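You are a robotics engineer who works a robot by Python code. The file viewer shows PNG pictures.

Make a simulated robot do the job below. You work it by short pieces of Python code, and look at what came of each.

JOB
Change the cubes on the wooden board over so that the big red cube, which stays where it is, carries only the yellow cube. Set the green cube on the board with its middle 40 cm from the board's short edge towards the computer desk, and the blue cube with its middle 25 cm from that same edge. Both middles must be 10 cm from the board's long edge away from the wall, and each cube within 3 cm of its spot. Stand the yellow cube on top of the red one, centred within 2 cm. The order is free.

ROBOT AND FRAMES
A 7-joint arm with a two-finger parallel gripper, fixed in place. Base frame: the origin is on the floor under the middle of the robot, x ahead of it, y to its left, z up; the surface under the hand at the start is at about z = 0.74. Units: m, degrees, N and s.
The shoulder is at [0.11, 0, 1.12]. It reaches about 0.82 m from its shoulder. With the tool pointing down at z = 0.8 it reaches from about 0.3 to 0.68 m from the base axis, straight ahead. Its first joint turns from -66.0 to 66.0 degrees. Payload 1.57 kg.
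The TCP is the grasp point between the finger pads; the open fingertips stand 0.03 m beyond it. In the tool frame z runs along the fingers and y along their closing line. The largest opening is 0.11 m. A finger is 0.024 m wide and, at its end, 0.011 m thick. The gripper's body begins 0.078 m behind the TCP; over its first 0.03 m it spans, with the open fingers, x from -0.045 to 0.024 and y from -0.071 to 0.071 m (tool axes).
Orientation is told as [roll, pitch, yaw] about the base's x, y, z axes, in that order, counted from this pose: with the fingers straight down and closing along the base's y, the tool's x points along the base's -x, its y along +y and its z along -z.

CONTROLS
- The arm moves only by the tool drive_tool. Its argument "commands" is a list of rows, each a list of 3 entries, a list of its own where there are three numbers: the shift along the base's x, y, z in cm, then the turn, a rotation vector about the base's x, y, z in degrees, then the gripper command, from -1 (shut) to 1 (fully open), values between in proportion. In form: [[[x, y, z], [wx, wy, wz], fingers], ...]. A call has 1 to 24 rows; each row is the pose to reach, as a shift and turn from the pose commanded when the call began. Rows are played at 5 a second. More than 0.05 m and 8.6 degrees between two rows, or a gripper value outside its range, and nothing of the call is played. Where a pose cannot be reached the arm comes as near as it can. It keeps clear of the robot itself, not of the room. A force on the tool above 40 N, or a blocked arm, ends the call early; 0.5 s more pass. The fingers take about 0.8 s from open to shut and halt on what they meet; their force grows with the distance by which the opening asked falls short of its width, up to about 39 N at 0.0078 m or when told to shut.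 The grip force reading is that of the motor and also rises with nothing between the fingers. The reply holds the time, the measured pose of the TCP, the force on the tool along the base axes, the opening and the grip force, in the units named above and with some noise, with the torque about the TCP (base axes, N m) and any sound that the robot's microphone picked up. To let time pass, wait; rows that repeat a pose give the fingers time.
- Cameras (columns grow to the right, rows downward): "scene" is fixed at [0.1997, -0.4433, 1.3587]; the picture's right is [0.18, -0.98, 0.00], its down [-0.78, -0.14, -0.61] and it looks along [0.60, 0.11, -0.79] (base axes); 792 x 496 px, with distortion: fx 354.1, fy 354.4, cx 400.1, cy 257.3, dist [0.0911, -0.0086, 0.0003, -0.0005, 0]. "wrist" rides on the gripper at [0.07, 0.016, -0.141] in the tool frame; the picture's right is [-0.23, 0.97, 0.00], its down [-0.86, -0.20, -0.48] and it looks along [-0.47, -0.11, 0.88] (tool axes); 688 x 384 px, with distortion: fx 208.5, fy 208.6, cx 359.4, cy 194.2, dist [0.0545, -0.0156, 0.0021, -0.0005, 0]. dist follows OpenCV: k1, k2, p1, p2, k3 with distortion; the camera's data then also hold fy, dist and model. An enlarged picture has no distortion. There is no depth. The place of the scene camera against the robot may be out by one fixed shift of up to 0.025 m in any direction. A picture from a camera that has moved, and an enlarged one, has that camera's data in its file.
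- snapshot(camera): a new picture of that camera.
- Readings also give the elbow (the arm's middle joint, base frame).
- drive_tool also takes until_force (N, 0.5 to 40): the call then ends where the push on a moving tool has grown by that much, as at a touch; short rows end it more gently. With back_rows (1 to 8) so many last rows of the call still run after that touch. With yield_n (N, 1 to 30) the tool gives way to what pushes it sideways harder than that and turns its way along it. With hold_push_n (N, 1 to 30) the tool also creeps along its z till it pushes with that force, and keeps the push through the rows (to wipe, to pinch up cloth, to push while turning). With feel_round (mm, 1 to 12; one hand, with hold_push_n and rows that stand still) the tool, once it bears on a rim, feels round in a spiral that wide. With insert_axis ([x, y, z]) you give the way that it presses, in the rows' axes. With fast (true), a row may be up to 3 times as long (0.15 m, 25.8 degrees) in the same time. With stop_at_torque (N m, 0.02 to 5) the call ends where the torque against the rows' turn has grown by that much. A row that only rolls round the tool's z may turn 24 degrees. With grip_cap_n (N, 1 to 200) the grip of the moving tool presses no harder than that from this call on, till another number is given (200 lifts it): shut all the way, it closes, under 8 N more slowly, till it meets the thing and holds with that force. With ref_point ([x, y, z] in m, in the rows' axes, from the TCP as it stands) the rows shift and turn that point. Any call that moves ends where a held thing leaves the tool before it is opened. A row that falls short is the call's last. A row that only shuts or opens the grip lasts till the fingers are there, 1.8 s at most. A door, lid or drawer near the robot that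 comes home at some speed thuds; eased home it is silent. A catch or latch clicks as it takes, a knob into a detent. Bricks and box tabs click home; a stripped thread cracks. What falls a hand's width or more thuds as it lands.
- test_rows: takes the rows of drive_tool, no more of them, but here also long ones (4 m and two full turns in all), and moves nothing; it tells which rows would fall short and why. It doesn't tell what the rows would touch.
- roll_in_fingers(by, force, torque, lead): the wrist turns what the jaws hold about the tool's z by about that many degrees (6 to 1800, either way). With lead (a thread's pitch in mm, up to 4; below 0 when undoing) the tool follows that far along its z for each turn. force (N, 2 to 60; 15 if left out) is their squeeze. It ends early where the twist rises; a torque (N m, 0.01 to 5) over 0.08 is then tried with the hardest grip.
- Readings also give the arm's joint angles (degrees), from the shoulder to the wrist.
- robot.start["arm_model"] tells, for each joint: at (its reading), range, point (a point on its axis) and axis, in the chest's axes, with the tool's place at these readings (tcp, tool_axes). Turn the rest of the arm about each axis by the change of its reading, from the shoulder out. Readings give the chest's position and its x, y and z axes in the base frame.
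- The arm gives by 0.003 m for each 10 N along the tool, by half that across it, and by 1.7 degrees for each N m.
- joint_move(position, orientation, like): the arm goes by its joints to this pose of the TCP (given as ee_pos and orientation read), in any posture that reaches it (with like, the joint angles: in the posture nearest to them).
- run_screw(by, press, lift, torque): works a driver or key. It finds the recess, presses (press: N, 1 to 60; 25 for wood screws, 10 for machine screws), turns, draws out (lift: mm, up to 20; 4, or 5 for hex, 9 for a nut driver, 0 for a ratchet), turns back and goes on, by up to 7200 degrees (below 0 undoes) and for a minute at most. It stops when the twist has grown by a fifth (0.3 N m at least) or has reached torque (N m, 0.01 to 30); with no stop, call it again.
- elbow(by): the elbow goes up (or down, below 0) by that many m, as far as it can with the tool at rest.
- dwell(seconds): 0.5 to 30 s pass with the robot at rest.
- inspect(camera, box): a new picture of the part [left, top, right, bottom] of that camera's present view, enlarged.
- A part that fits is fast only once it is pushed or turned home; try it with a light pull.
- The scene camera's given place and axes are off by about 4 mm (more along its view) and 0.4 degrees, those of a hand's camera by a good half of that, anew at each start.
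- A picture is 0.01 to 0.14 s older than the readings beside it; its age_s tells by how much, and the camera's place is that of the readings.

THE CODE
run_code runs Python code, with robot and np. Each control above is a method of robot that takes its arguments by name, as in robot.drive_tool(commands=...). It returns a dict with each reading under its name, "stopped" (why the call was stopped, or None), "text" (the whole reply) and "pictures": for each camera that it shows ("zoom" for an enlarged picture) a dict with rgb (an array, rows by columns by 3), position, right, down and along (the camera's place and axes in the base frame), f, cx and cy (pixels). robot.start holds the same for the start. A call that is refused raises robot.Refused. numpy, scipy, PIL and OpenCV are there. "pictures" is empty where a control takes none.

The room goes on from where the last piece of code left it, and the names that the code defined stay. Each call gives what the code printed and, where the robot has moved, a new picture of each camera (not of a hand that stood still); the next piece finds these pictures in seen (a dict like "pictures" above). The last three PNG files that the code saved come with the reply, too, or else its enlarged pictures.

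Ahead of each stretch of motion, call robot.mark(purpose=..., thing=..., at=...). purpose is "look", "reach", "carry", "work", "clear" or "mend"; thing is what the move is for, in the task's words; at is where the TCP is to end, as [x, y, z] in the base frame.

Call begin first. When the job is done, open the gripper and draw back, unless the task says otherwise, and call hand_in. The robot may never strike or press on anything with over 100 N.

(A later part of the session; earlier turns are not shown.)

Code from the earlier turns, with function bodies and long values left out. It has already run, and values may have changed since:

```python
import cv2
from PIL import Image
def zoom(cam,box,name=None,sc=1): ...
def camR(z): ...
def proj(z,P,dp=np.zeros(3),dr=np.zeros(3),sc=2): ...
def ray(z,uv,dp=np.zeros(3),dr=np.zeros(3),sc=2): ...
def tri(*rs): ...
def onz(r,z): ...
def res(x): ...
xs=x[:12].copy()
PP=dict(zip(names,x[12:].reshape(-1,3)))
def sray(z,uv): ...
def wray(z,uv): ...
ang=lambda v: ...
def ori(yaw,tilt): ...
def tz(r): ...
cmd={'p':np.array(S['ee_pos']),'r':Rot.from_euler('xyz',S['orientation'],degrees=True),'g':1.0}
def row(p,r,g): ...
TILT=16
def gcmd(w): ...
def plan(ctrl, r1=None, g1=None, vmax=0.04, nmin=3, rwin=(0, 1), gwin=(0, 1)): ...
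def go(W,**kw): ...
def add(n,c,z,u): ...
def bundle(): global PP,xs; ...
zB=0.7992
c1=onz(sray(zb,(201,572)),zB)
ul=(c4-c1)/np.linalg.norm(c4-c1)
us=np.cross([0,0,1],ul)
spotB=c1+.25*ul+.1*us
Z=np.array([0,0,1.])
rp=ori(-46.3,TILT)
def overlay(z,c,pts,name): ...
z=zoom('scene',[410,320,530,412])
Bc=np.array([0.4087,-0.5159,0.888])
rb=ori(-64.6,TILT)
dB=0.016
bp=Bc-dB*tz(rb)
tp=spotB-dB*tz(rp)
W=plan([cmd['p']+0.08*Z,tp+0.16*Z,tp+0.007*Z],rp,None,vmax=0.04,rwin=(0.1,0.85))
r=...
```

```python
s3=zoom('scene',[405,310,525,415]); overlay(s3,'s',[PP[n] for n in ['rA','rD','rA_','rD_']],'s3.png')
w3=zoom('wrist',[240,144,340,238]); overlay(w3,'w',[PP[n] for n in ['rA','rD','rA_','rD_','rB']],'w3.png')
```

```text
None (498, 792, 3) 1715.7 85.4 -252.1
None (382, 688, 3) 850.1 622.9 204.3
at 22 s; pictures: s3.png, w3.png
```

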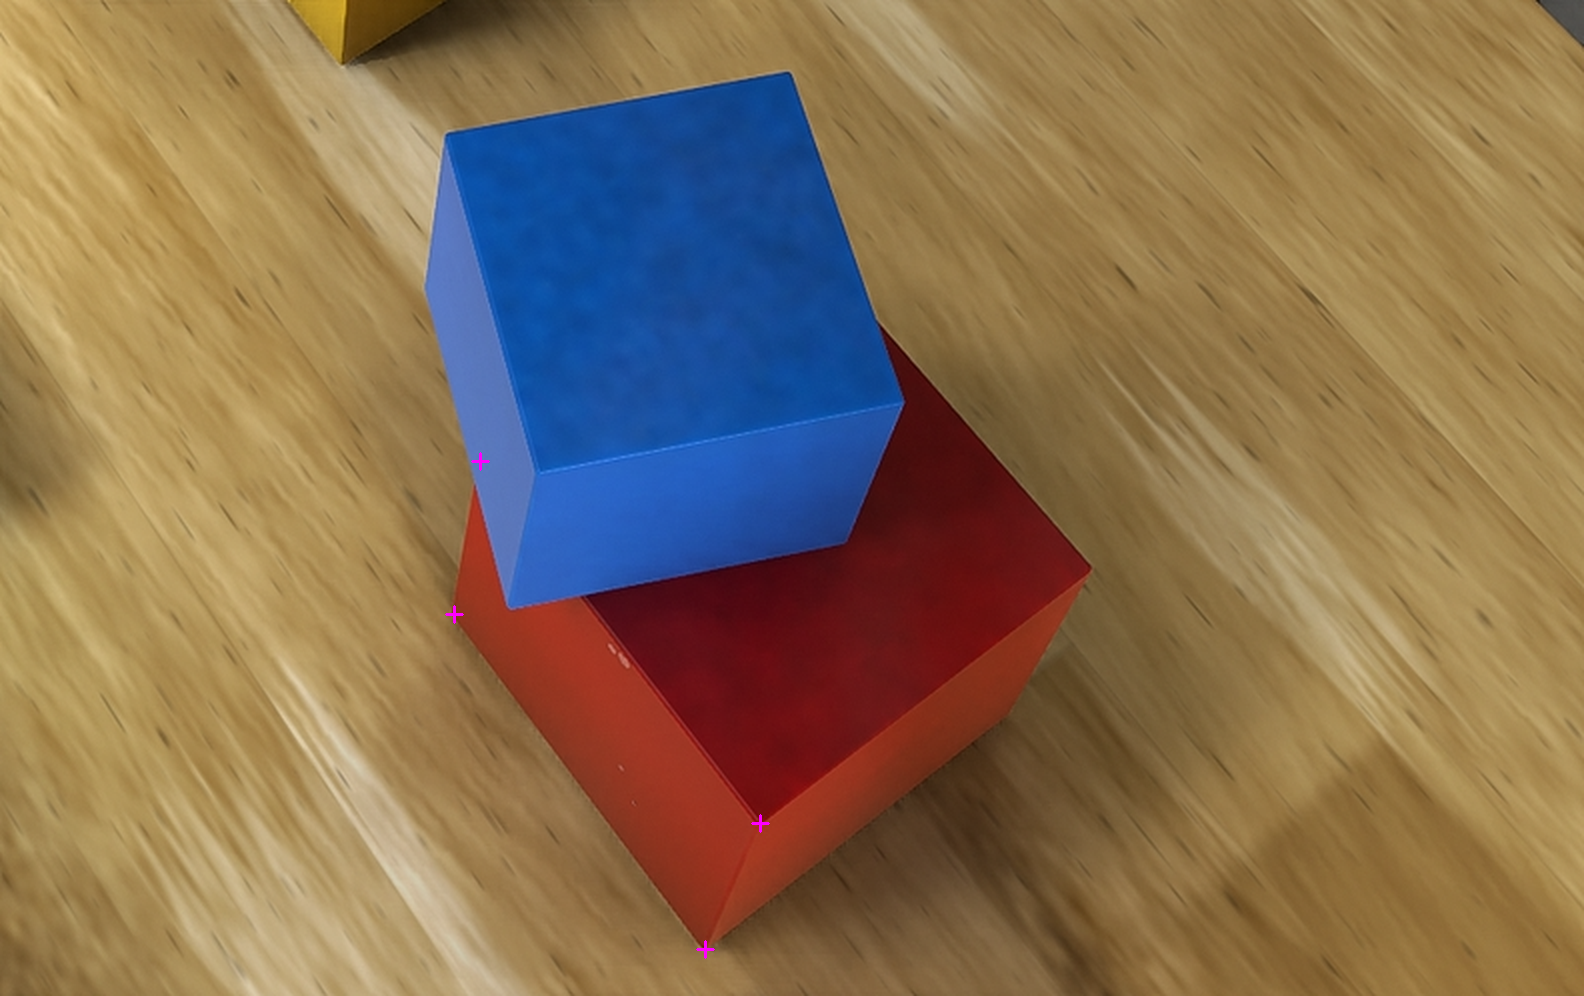

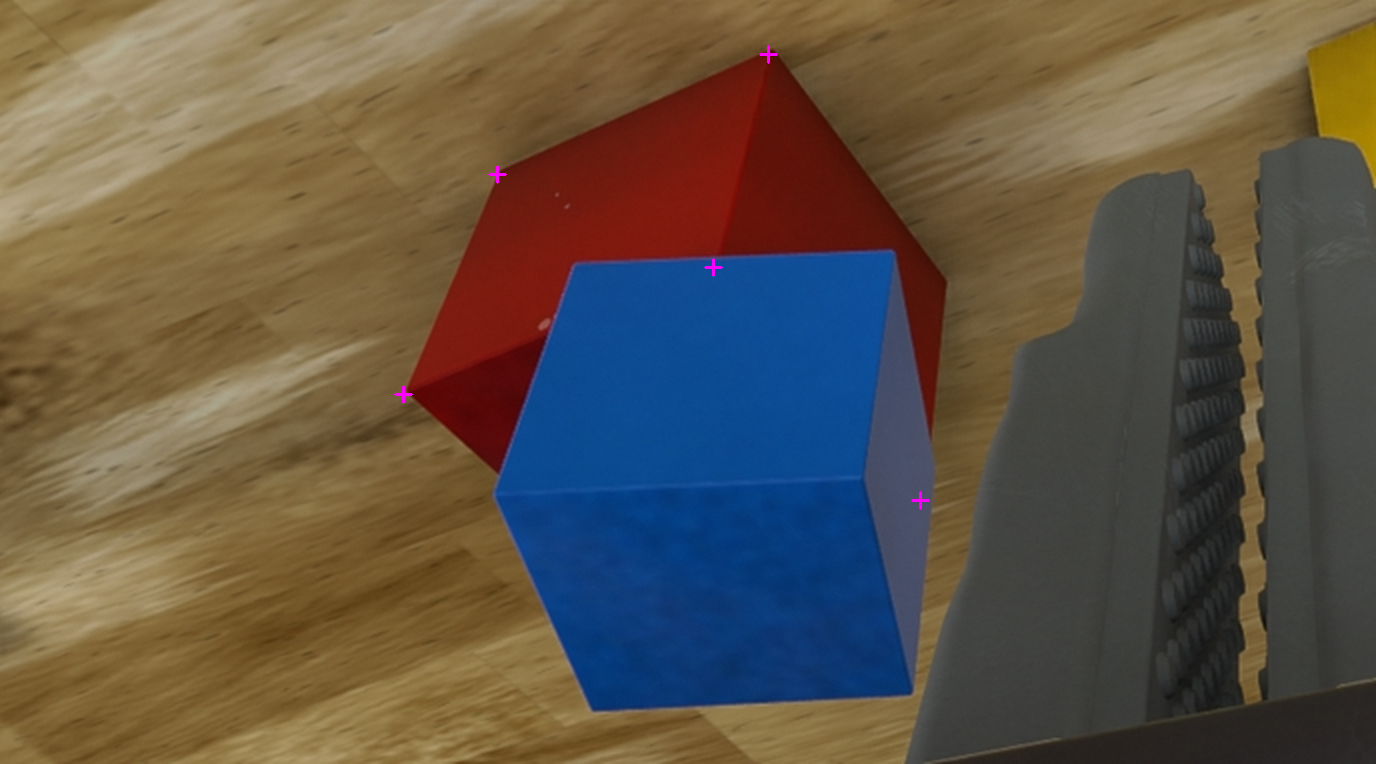

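```python
su=[(446,134),(791,72),(904,402),(538,471)]; wu=[(863,478),(913,694),(592,711),(496,494)]
T=np.array([tri(sray(s3,a),wray(w3,b)) for a,b in zip(su,wu)]); T2=np.array([onz(sray(s3,a),0.9135) for a in su])
for Q in (T,T2): print(Q,Q.mean(0),ang(Q[1]-Q[0]),ang(Q[2]-Q[3]),ang(Q[0]-Q[3])-90,np.linalg.norm(Q[0]-Q[3]),np.linalg.norm(Q[0]-Q[1]))
Bc=T2.mean(0); Bc[2]=0.888; yb_=(ang(T2[1]-T2[0])+ang(T2[2]-T2[3]))/2; rb=ori(yb_,TILT); dB=0.013
bp=Bc-dB*tz(rb)
cmd['g']=gcmd(0.0104)
W=plan([cmd['p']+np.array([-0.03,-0.04,0.03]),bp-0.11*tz(rb),bp-0.07*tz(rb),bp],rb,gcmd(0.095),vmax=0.022,rwin=(0,0.55),gwin=(0,0.2))
for w in W: print(w[0],w[0]+0.032*tz(w[1]),w[2])
```

```text
[[ 0.4425 -0.448   0.912 ]
 [ 0.4611 -0.4951  0.9119]
 [ 0.4138 -0.5135  0.9124]
 [ 0.3955 -0.4665  0.9123]] [ 0.4282 -0.4808  0.9121] -68.38068459775673 -68.68096739037875 -68.54155512451662 0.05045415374697696 0.05064885396212215
[[ 0.4414 -0.448   0.9135]
 [ 0.4599 -0.4949  0.9135]
 [ 0.4132 -0.5133  0.9135]
 [ 0.3949 -0.4664  0.9135]] [ 0.4274 -0.4806  0.9135] -68.45916507695173 -68.65682681717765 -68.33742712416348 0.04999939462307983 0.0504516287469214
[ 0.4646 -0.3752  0.9668] [ 0.4694 -0.3825  0.9361] -0.6991671706474546
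[ 0.4606 -0.3805  0.9706] [ 0.4653 -0.3879  0.9399] -0.37043544410279816
[ 0.4544 -0.3893  0.9764] [ 0.4589 -0.3968  0.9456] 0.15618139566931122
[ 0.4461 -0.4014  0.9829] [ 0.4503 -0.4091  0.9522] 0.7272727272727272
[ 0.4364 -0.4169  0.9882] [ 0.4403 -0.4248  0.9574] 0.7272727272727272
[ 0.4269 -0.4352  0.987 ] [ 0.4305 -0.4433  0.9563] 0.7272727272727272
[ 0.4219 -0.4509  0.9738] [ 0.4251 -0.4591  0.9431] 0.7272727272727272
[ 0.4214 -0.4606  0.9554] [ 0.4246 -0.4688  0.9246] 0.7272727272727272
[ 0.4225 -0.4669  0.9374] [ 0.4257 -0.4751  0.9067] 0.7272727272727272
[ 0.4238 -0.4715  0.9221] [ 0.4271 -0.4797  0.8913] 0.7272727272727272
[ 0.425  -0.4747  0.9103] [ 0.4283 -0.4829  0.8796] 0.7272727272727272
[ 0.4258 -0.4766  0.903 ] [ 0.429  -0.4849  0.8722] 0.7272727272727272
[ 0.4261 -0.4773  0.9005] [ 0.4293 -0.4855  0.8697] 0.7272727272727272
at 22 s; pictures: none, as the robot has not moved
```

```python
dB=0.015; bp=Bc-dB*tz(rb)
W=plan([cmd['p']+np.array([-0.03,-0.04,0.03]),bp-0.11*tz(rb),bp-0.07*tz(rb),bp],rb,gcmd(0.095),vmax=0.019,rwin=(0,0.55),gwin=(0,0.1))
robot.mark(purpose='mend',thing='blue cube',at=list(map(float,bp)))
r=go(W)
assert not r['stopped'] and np.linalg.norm(r['contact_force'])<3
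w4=zoom('wrist',[270,100,470,250],'w4.png',1)
r=go([(cmd['p'].copy(),cmd['r'],-1.0)],grip_cap_n=200)
```

```text
time_s: 25.1
ee_pos: [0.4249, -0.4762, 0.9011]
orientation: [0.0, -15.8, -68.5]
contact_force: [0.2, 0.5, 0.1]
moment: [0.02, 0.02, 0.02]
opening: 0.0946
grip_force: 0.0
joint angles: [42.6, 61.9, -15.4, 68.0, 13.7, 36.7, 10.3]
elbow: [0.3319, -0.2138, 1.2567]
joints allow a turn about the tool's z of: [180.0, -220.0]
chest position: [0.1114, -0.0001, 1.1202]
chest axes: [[1.0, 0.0, 0.0], [0.0, 1.0, 0.0], [0.0, 0.0, 1.0]]
cmd [ 0.4259 -0.4768  0.9024] [  0.    -16.    -68.558]
w4.png (382, 688, 3) 535.3 317.4 239.8
time_s: 26.9
ee_pos: [0.4249, -0.4762, 0.901]
orientation: [0.0, -15.9, -68.5]
contact_force: [0.8, 0.4, 0.1]
mean force: [0.1, 0.01, 0.02]
moment: [0.03, -0.01, 0.01]
opening: 0.0498
grip_force: 39.3
joint angles: [42.6, 61.9, -15.4, 68.0, 13.7, 36.6, 10.3]
elbow: [0.3318, -0.214, 1.2569]
joints allow a turn about the tool's z of: [180.0, -220.0]
chest position: [0.1114, -0.0001, 1.1202]
chest axes: [[1.0, 0.0, 0.0], [0.0, 1.0, 0.0], [0.0, 0.0, 1.0]]
cmd [ 0.4259 -0.4768  0.9024] [  0.    -16.    -68.558]
at 27 s; pictures: scene, wrist, w4.png
```

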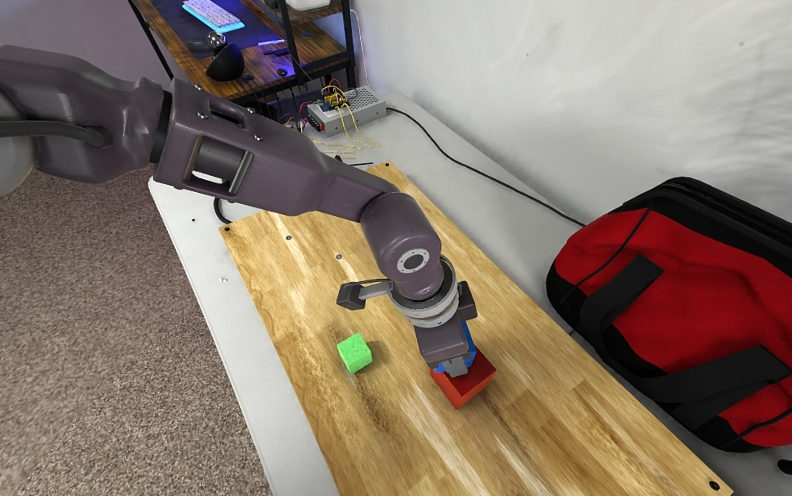

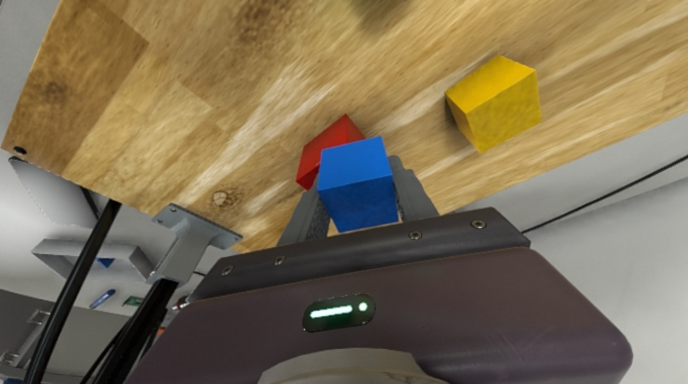

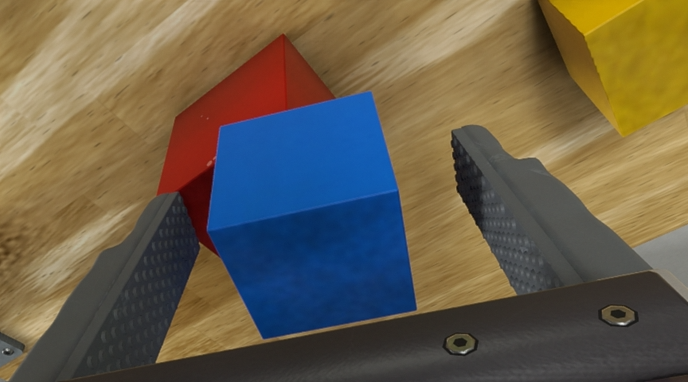

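```python
zgrip=r['ee_pos'][2]
a=zoom('wrist',[290,120,440,245])
robot.mark(purpose='carry',thing='blue cube',at=list(map(float,cmd['p']+0.015*Z)))
r=go(plan([cmd['p']+0.015*Z],vmax=0.006))
b=zoom('wrist',[290,120,440,245])
Image.fromarray(np.vstack([a['rgb'],b['rgb']])).save('cmp.png')
```

```text
None (382, 688, 3) 640.5 326.9 226.9
time_s: 28.1
ee_pos: [0.4272, -0.4739, 0.9165]
orientation: [0.0, -15.8, -68.5]
contact_force: [0.1, 0.3, -0.3]
moment: [-0.05, -0.01, 0.0]
opening: 0.0498
grip_force: 39.8
joint angles: [42.3, 60.1, -15.7, 68.2, 13.4, 38.2, 10.6]
elbow: [0.332, -0.2114, 1.2672]
joints allow a turn about the tool's z of: [180.0, -220.0]
chest position: [0.1114, -0.0001, 1.1202]
chest axes: [[1.0, 0.0, 0.0], [0.0, 1.0, 0.0], [0.0, 0.0, 1.0]]
cmd [ 0.4259 -0.4768  0.9174] [  0.    -16.    -68.558]
None (382, 688, 3) 640.5 326.9 226.9
at 28 s; pictures: scene, wrist, cmp.png
```

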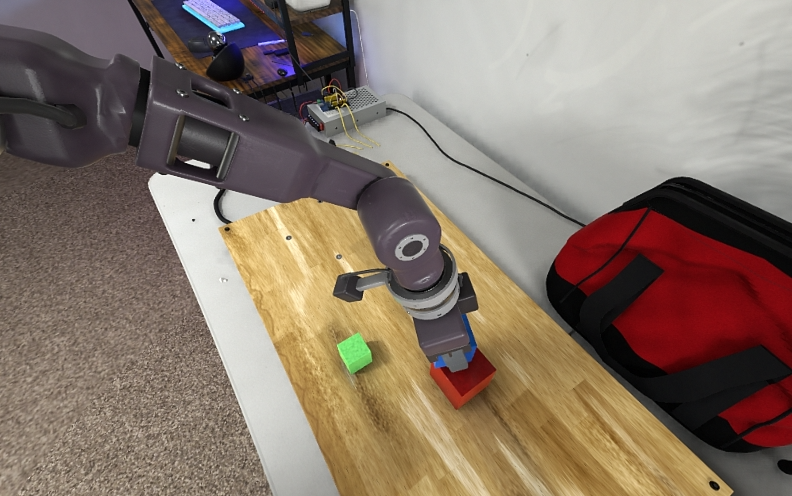

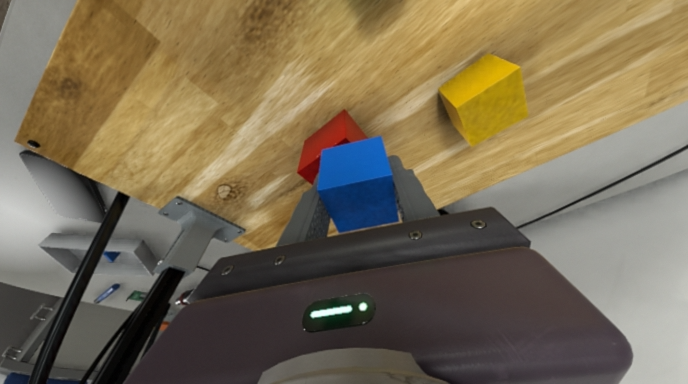

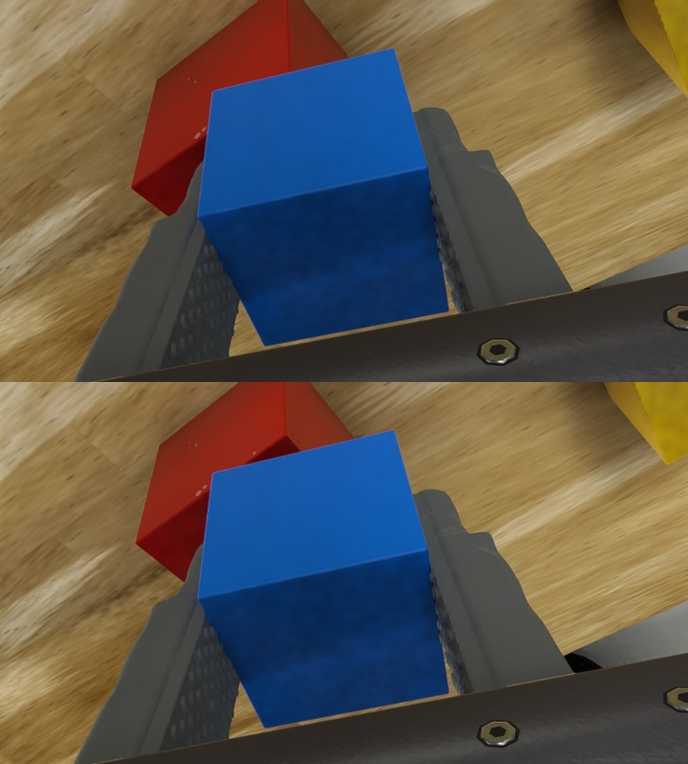

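```python
tp=spotB-dB*tz(rp); tp[2]=0.7986+(zgrip-0.8625)
mid=cmd['p']+0.3*(tp-cmd['p']); mid[2]=cmd['p'][2]+0.015
W=plan([mid,tp+0.09*Z,tp+0.007*Z],rp,None,vmax=0.028,rwin=(0.1,0.85))
robot.mark(purpose='carry',thing='blue cube',at=list(map(float,tp)))
r=go(W)
if not r['stopped']:
    r=go([(cmd['p']-Z*0.002*i,rp,-1.0) for i in range(1,8)],until_force=3)
```

```text
time_s: 31.9
ee_pos: [0.5269, -0.2337, 0.843]
orientation: [0.0, -15.8, -46.5]
contact_force: [0.1, 0.4, -0.6]
moment: [-0.01, 0.01, 0.04]
opening: 0.0498
grip_force: 39.2
joint angles: [12.3, 58.4, -13.0, 97.1, 18.1, 11.7, 11.2]
elbow: [0.4021, -0.0698, 1.2741]
joints allow a turn about the tool's z of: [200.0, -280.0]
chest position: [0.1114, -0.0001, 1.1202]
chest axes: [[1.0, 0.0, 0.0], [0.0, 1.0, 0.0], [0.0, 0.0, 1.0]]
cmd [ 0.5254 -0.2343  0.8441] [ -0.  -16.  -46.3]
time_s: 33.3
ee_pos: [0.5269, -0.2336, 0.8375]
orientation: [0.1, -15.8, -46.5]
contact_force: [-0.6, 0.1, -0.5]
moment: [-0.03, 0.02, 0.0]
opening: 0.0498
grip_force: 39.0
joint angles: [12.5, 59.1, -12.7, 97.1, 18.3, 10.9, 11.1]
elbow: [0.4047, -0.0726, 1.2691]
joints allow a turn about the tool's z of: [200.0, -290.0]
chest position: [0.1114, -0.0001, 1.1202]
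chest axes: [[1.0, 0.0, 0.0], [0.0, 1.0, 0.0], [0.0, 0.0, 1.0]]
stopped in row 5: the force on the tool changed by as much as was asked; the commanded pose now lies on the row's line, as far along as the tool got
cmd [ 0.5269 -0.2336  0.8375] [  0.1 -15.8 -46.5]
at 33 s; pictures: scene, wrist
```

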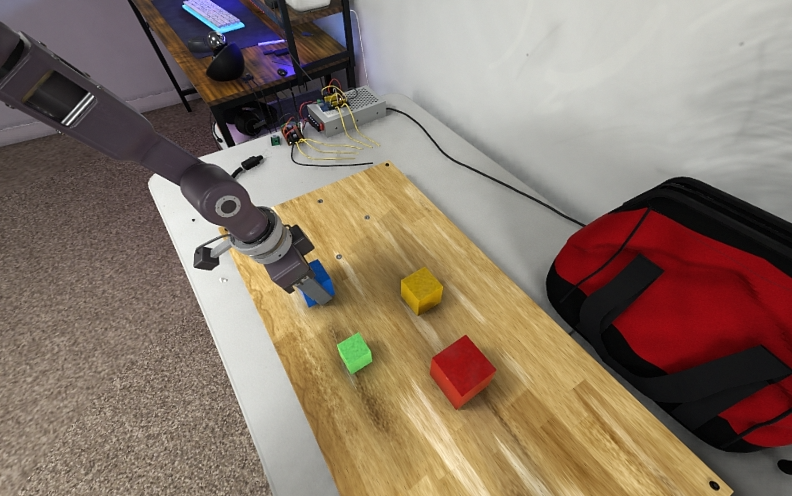

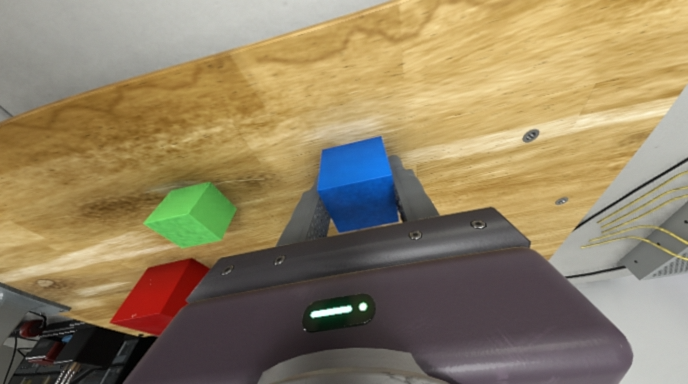

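```python
Yc=np.array([0.5463,-0.4269,0.8245]); ry=ori(-45.3,TILT); dY=0.015
yp=Yc-dY*tz(ry)
robot.mark(purpose='clear',thing='blue cube',at=list(map(float,cmd['p'])))
r=go([(cmd['p'].copy(),cmd['r'],gcmd(0.09))])
W=plan([cmd['p']+0.07*Z,cmd['p']+0.12*Z,yp-0.125*tz(ry),yp-0.07*tz(ry),yp],ry,None,vmax=0.033,rwin=(0.2,0.75))
for w in W: print(w[0]+0.032*tz(w[1]))
robot.mark(purpose='reach',thing='yellow cube',at=list(map(float,yp)))
r=go(W)
```

```text
time_s: 34.1
ee_pos: [0.5269, -0.2336, 0.8375]
orientation: [0.1, -15.8, -46.5]
contact_force: [0.6, 0.1, 0.0]
mean force: [0.17, -0.12, -0.06]
moment: [0.0, 0.01, -0.02]
opening: 0.09
grip_force: 0.0
joint angles: [12.5, 59.1, -12.7, 97.1, 18.3, 10.9, 11.1]
elbow: [0.4047, -0.0726, 1.2691]
joints allow a turn about the tool's z of: [200.0, -290.0]
chest position: [0.1114, -0.0001, 1.1202]
chest axes: [[1.0, 0.0, 0.0], [0.0, 1.0, 0.0], [0.0, 0.0, 1.0]]
cmd [ 0.5269 -0.2336  0.8375] [  0.1 -15.8 -46.5]
[ 0.5329 -0.2399  0.8101]
[ 0.5329 -0.24    0.8201]
[ 0.5329 -0.2409  0.8362]
[ 0.5327 -0.2454  0.8573]
[ 0.5323 -0.2588  0.8795]
[ 0.5317 -0.2831  0.8959]
[ 0.5315 -0.3136  0.9034]
[ 0.532  -0.3458  0.9023]
[ 0.5335 -0.3759  0.8931]
[ 0.5364 -0.4     0.8766]
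[ 0.5401 -0.4155  0.856 ]
[ 0.544  -0.4235  0.8363]
[ 0.547  -0.4275  0.821 ]
[ 0.5489 -0.4296  0.8114]
[ 0.5496 -0.4302  0.8082]
time_s: 37.5
ee_pos: [0.5436, -0.4232, 0.8391]
orientation: [-0.2, -16.0, -44.8]
contact_force: [0.4, -0.2, 0.3]
moment: [0.02, 0.02, -0.03]
opening: 0.09
grip_force: 0.1
joint angles: [37.0, 73.4, -6.2, 53.5, 6.5, 37.4, 2.3]
elbow: [0.3698, -0.2039, 1.1924]
joints allow a turn about the tool's z of: [190.0, -220.0]
chest position: [0.1114, -0.0001, 1.1202]
chest axes: [[1.0, 0.0, 0.0], [0.0, 1.0, 0.0], [0.0, 0.0, 1.0]]
cmd [ 0.5434 -0.424   0.8389] [  0.  -16.  -45.3]
at 38 s; pictures: scene, wrist
```

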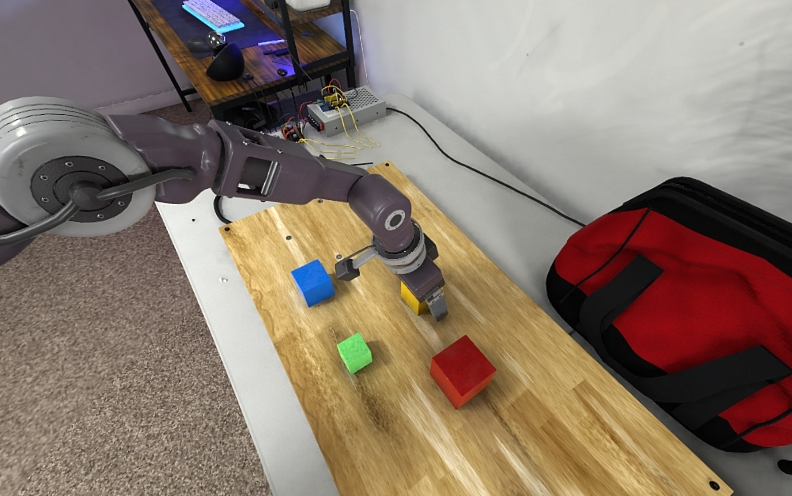

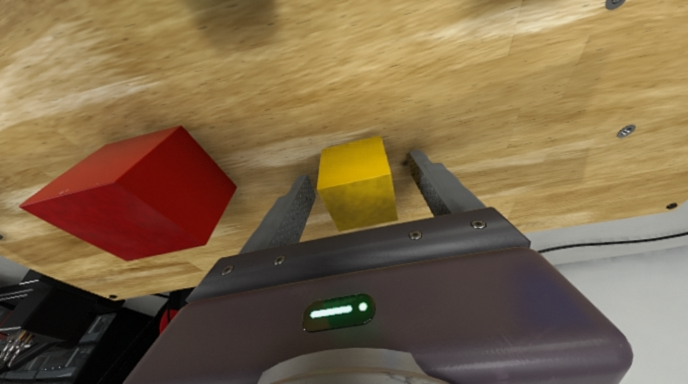

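```python
r=go([(cmd['p'].copy(),cmd['r'],-1.0)])
assert 0.046<r['opening']<0.054 and r['grip_force']>30
Rc=np.array([0.4162,-0.5045,0.8625]); rr=ori(-45,TILT)
tp=Rc+(np.array(r['ee_pos'])-np.array([Yc[0],Yc[1],0.7988]))
W=plan([cmd['p']+0.07*Z,cmd['p']+0.115*Z,tp+0.055*Z,tp+0.007*Z],rr,None,vmax=0.025)
for w in W:
    d=np.linalg.norm((w[0]-tp)[:2]); print(round(d,3),round(w[0][2]-tp[2],3))
    assert d>0.1 or d<0.01 or w[0][2]-tp[2]>0.012
robot.mark(purpose='carry',thing='yellow cube',at=list(map(float,tp)))
r=go(W)
if not r['stopped']:
    r=go([(cmd['p']-Z*0.002*i,rr,-1.0) for i in range(1,8)],until_force=3)
```

```text
time_s: 38.9
ee_pos: [0.5436, -0.4232, 0.8392]
orientation: [-0.1, -16.0, -44.8]
contact_force: [-0.6, -0.3, 0.7]
mean force: [-0.1, 0.14, 0.07]
moment: [0.01, -0.01, 0.0]
opening: 0.0501
grip_force: 37.7
joint angles: [37.0, 73.4, -6.2, 53.5, 6.6, 37.4, 2.2]
elbow: [0.3727, -0.201, 1.1931]
joints allow a turn about the tool's z of: [190.0, -220.0]
chest position: [0.1114, -0.0001, 1.1202]
chest axes: [[1.0, 0.0, 0.0], [0.0, 1.0, 0.0], [0.0, 0.0, 1.0]]
cmd [ 0.5434 -0.424   0.8389] [  0.  -16.  -45.3]
0.151 -0.061
0.151 -0.054
0.151 -0.042
0.149 -0.025
0.144 -0.006
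0.132 0.012
0.113 0.027
0.09 0.035
0.067 0.038
0.045 0.037
0.025 0.033
0.011 0.025
0.003 0.017
0.0 0.01
0.0 0.007
time_s: 42.3
ee_pos: [0.4139, -0.5003, 0.9099]
orientation: [0.0, -16.1, -44.7]
contact_force: [-0.6, 0.3, -0.6]
moment: [0.02, 0.03, 0.0]
opening: 0.0501
grip_force: 38.7
joint angles: [54.4, 61.4, -2.3, 63.2, 7.7, 39.8, -15.7]
elbow: [0.2863, -0.2508, 1.2578]
joints allow a turn about the tool's z of: [210.0, -170.0]
chest position: [0.1114, -0.0001, 1.1202]
chest axes: [[1.0, 0.0, 0.0], [0.0, 1.0, 0.0], [0.0, 0.0, 1.0]]
cmd [ 0.4135 -0.5008  0.9099] [ -0. -16. -45.]
time_s: 44.0
ee_pos: [0.4121, -0.5002, 0.9032]
orientation: [0.0, -16.0, -44.8]
contact_force: [-0.7, 0.3, 0.6]
moment: [-0.04, 0.0, 0.02]
opening: 0.0501
grip_force: 37.8
joint angles: [54.5, 62.0, -2.3, 63.7, 7.8, 38.8, -15.9]
elbow: [0.2873, -0.2535, 1.2542]
joints allow a turn about the tool's z of: [210.0, -170.0]
chest position: [0.1114, -0.0001, 1.1202]
chest axes: [[1.0, 0.0, 0.0], [0.0, 1.0, 0.0], [0.0, 0.0, 1.0]]
stopped in row 6: the force on the tool changed by as much as was asked; the commanded pose now lies on the row's line, as far along as the tool got
cmd [ 0.4121 -0.5002  0.9032] [ -0.  -16.  -44.8]
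at 44 s; pictures: scene, wrist
```

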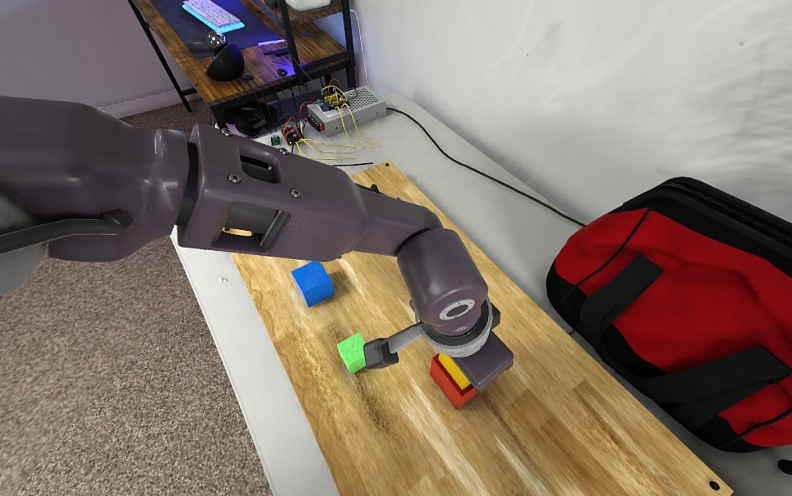

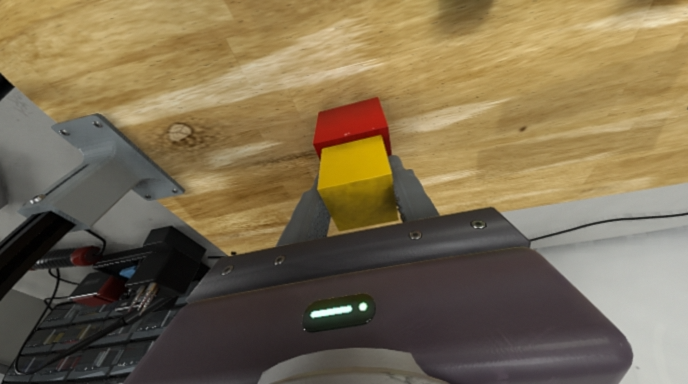

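```python
fb=zoom('scene',[275,248,395,323],'fb.png',2)
end=np.array([0.40,-0.42,1.04])
robot.mark(purpose='clear',thing='yellow cube',at=list(map(float,end)))
r=go([(cmd['p'].copy(),cmd['r'],gcmd(0.085))])
r=go(plan([cmd['p']-0.10*tz(rr),end],None,1.0,vmax=0.035,gwin=(0,0.6)))
fy=zoom('scene',[410,320,530,412],'fy.png',2)
fg=zoom('scene',[295,315,415,390],'fg.png',2)
```

```text
fb.png (498, 792, 3) 2363.3 825.4 61.7
time_s: 44.7
ee_pos: [0.4121, -0.5002, 0.9032]
orientation: [0.0, -16.0, -44.8]
contact_force: [-0.4, 0.6, 0.2]
mean force: [0.09, 0.26, -0.13]
moment: [0.0, -0.01, -0.02]
opening: 0.0851
grip_force: 0.1
joint angles: [54.5, 62.0, -2.3, 63.7, 7.8, 38.8, -15.9]
elbow: [0.2873, -0.2535, 1.2542]
joints allow a turn about the tool's z of: [210.0, -170.0]
chest position: [0.1114, -0.0001, 1.1202]
chest axes: [[1.0, 0.0, 0.0], [0.0, 1.0, 0.0], [0.0, 0.0, 1.0]]
cmd [ 0.4121 -0.5002  0.9032] [ -0.  -16.  -44.8]
time_s: 46.7
ee_pos: [0.4023, -0.4201, 1.0393]
orientation: [-0.2, -16.2, -44.9]
contact_force: [0.3, 1.9, 0.1]
moment: [0.0, 0.01, 0.06]
opening: 0.1098
grip_force: 0.0
joint angles: [47.0, 37.4, -6.6, 83.6, 8.4, 43.1, -12.1]
elbow: [0.2622, -0.1695, 1.3708]
joints allow a turn about the tool's z of: [210.0, -180.0]
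chest position: [0.1114, -0.0001, 1.1202]
chest axes: [[1.0, 0.0, 0.0], [0.0, 1.0, 0.0], [0.0, 0.0, 1.0]]
cmd [ 0.4  -0.42  1.04] [ -0.  -16.  -44.8]
fy.png (498, 792, 3) 1954.9 15.5 -340.9
fg.png (498, 792, 3) 2358.8 692.7 -377.2
at 47 s; pictures: scene, wrist, fb.png, fy.png, fg.png
```

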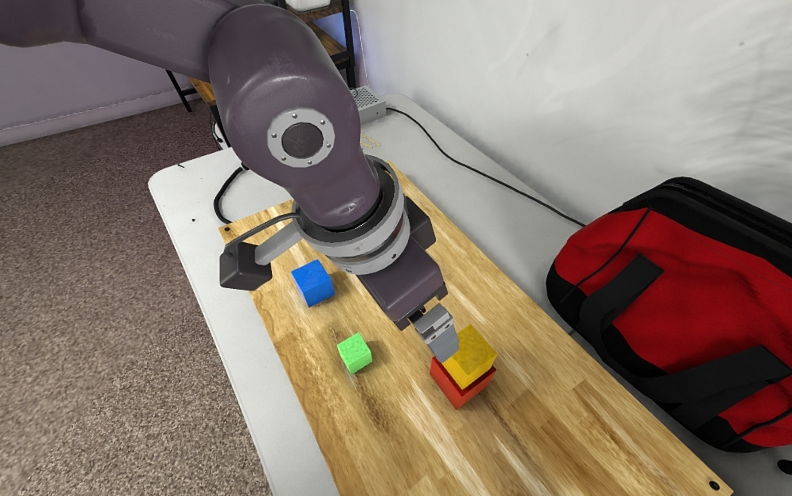

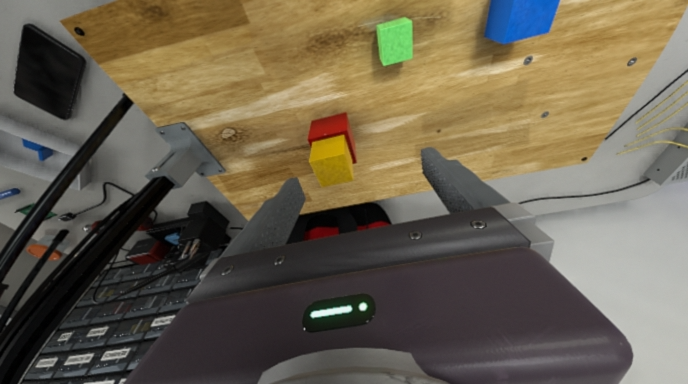

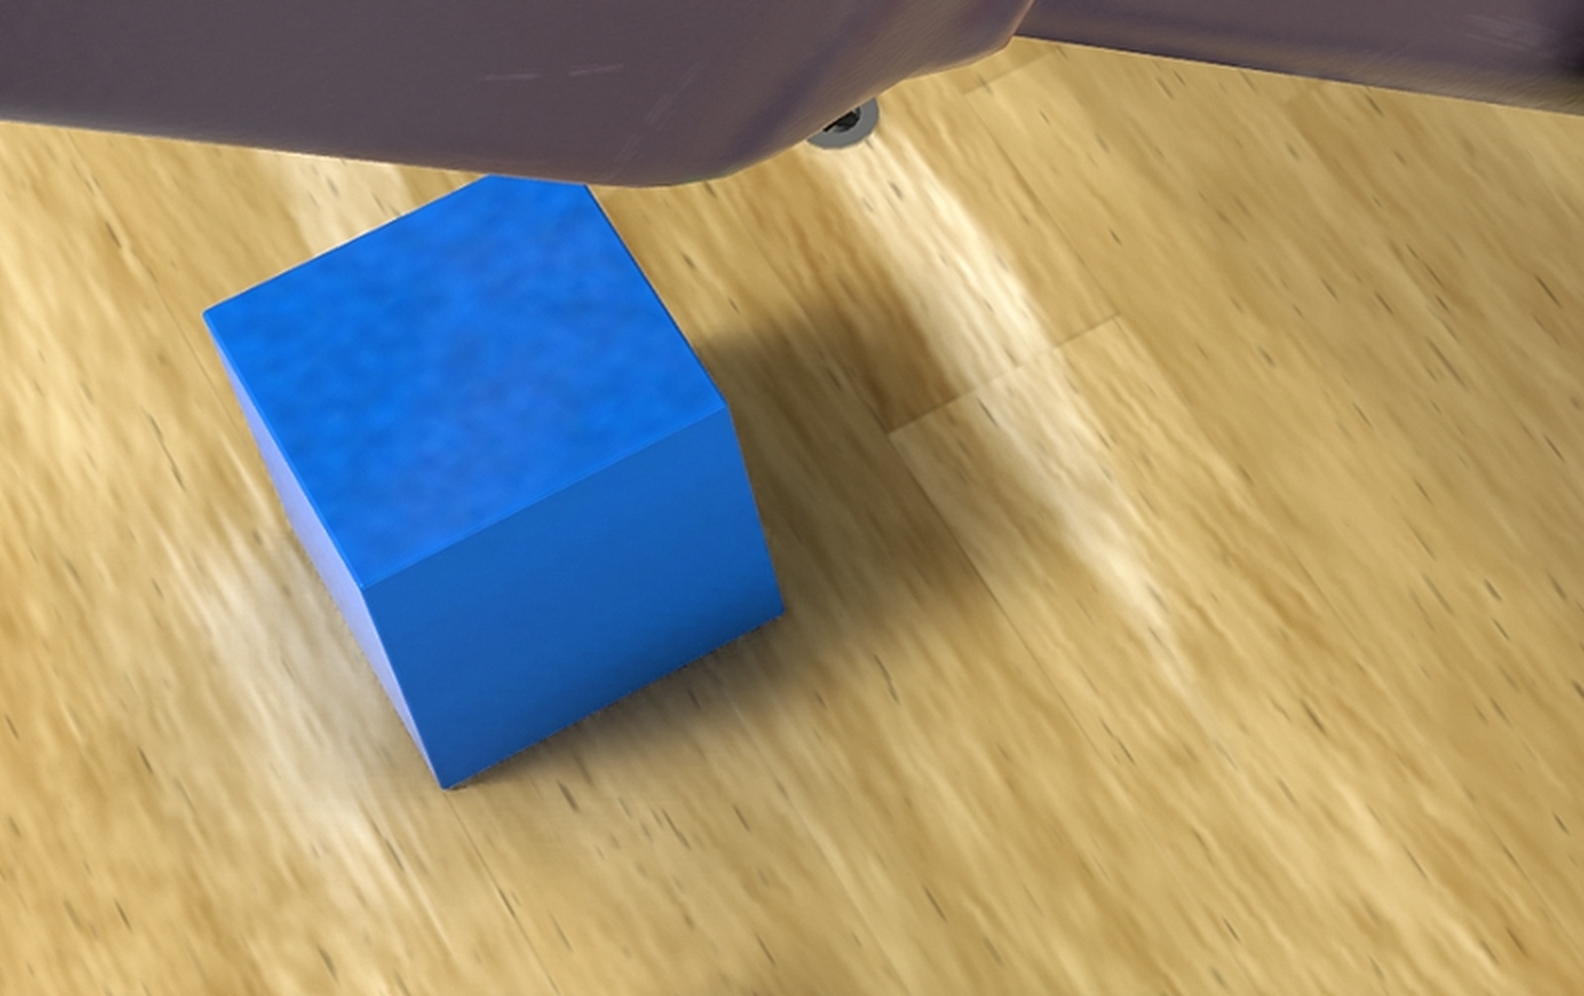

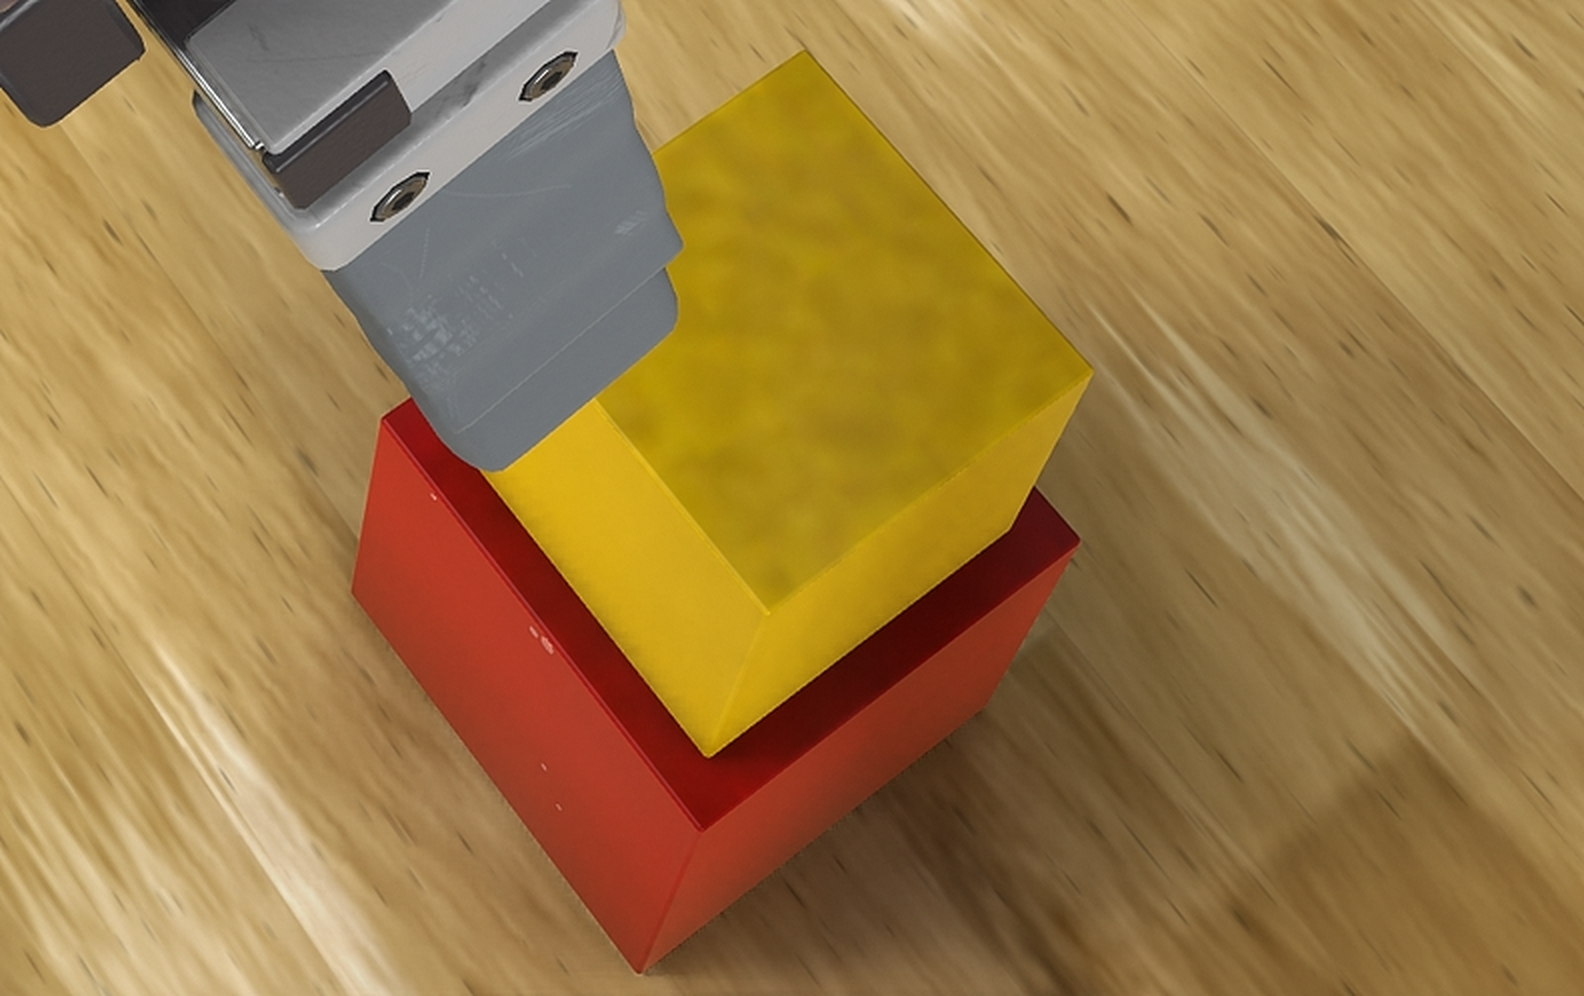

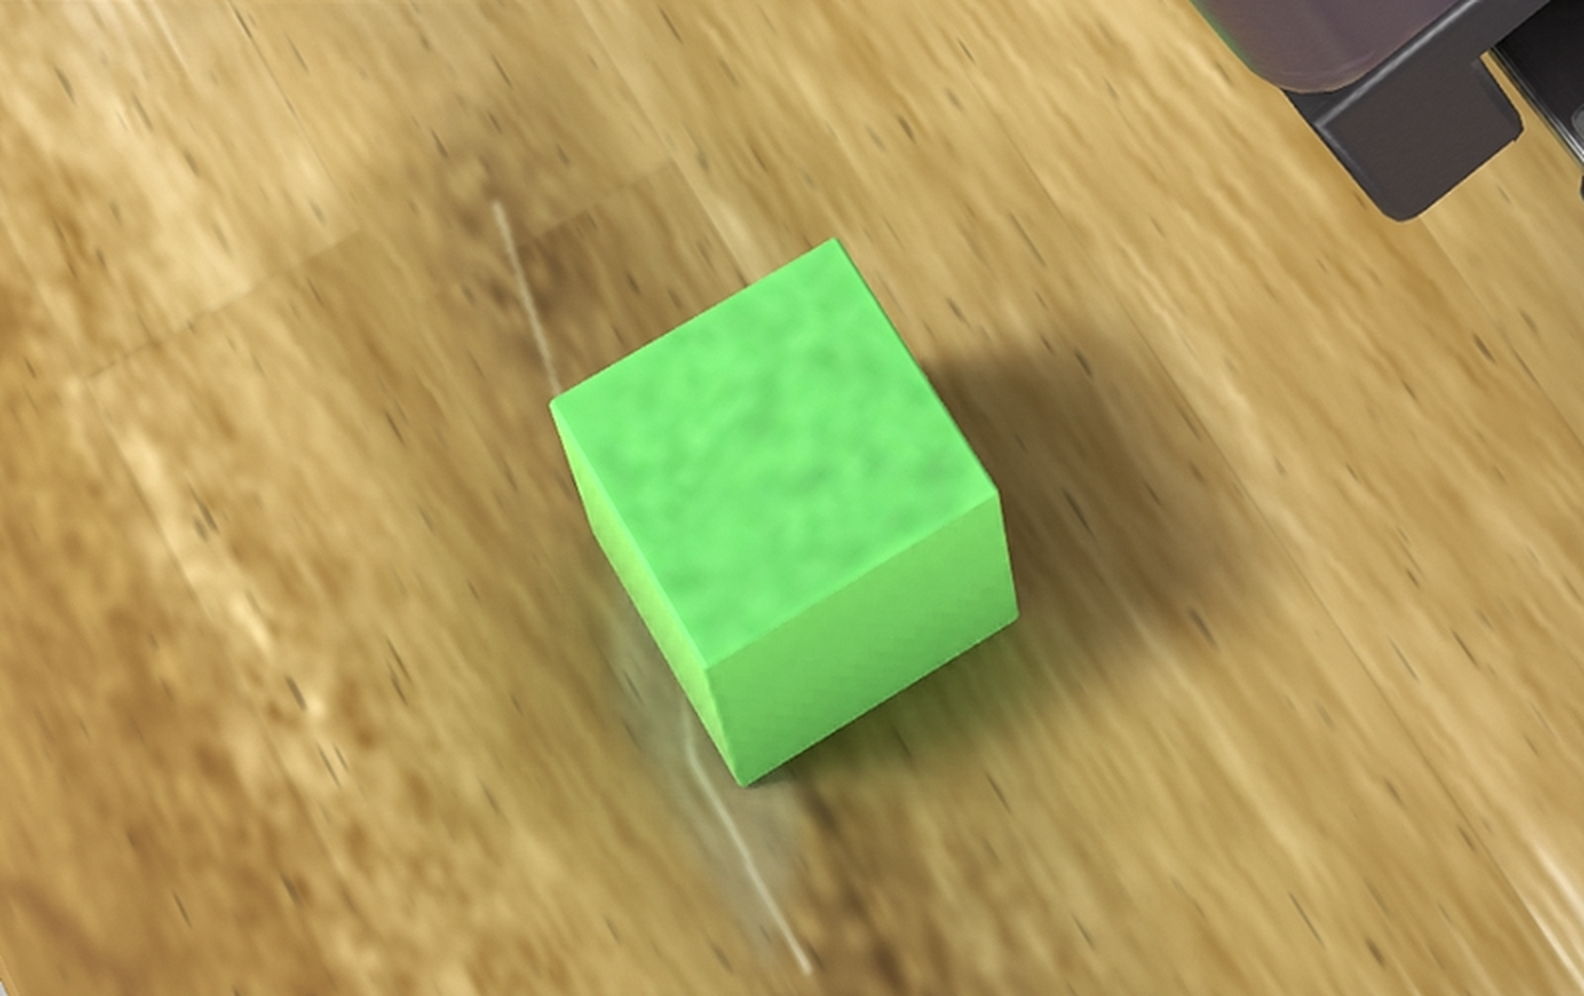

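```python
m=lambda z,a,b,h:(onz(sray(z,a),h)+onz(sray(z,b),h))/2
for n,p in [('green',m(fg,(550,403),(998,491),zB+0.038)),('blue',m(fb,(204,313),(727,406),zB+0.0505))]: print(n,(p-c1)@ul,(p-c1)@us)
yy=m(fy,(805,50),(769,612),0.9133); rr_=m(fy,(384,419),(1081,540),0.8625); print('yellow-red',(yy-rr_)[:2],'red shift',(rr_-Rc)[:2])
```

```text
green 0.40012223254675444 0.10016328504490019
blue 0.2492895900671651 0.10025741774156666
yellow-red [-0.0002  0.0002] red shift [-0.0003  0.0003]
at 47 s; pictures: none, as the robot has not moved
```

Request:
hand_in()

```text
Handed in.
```

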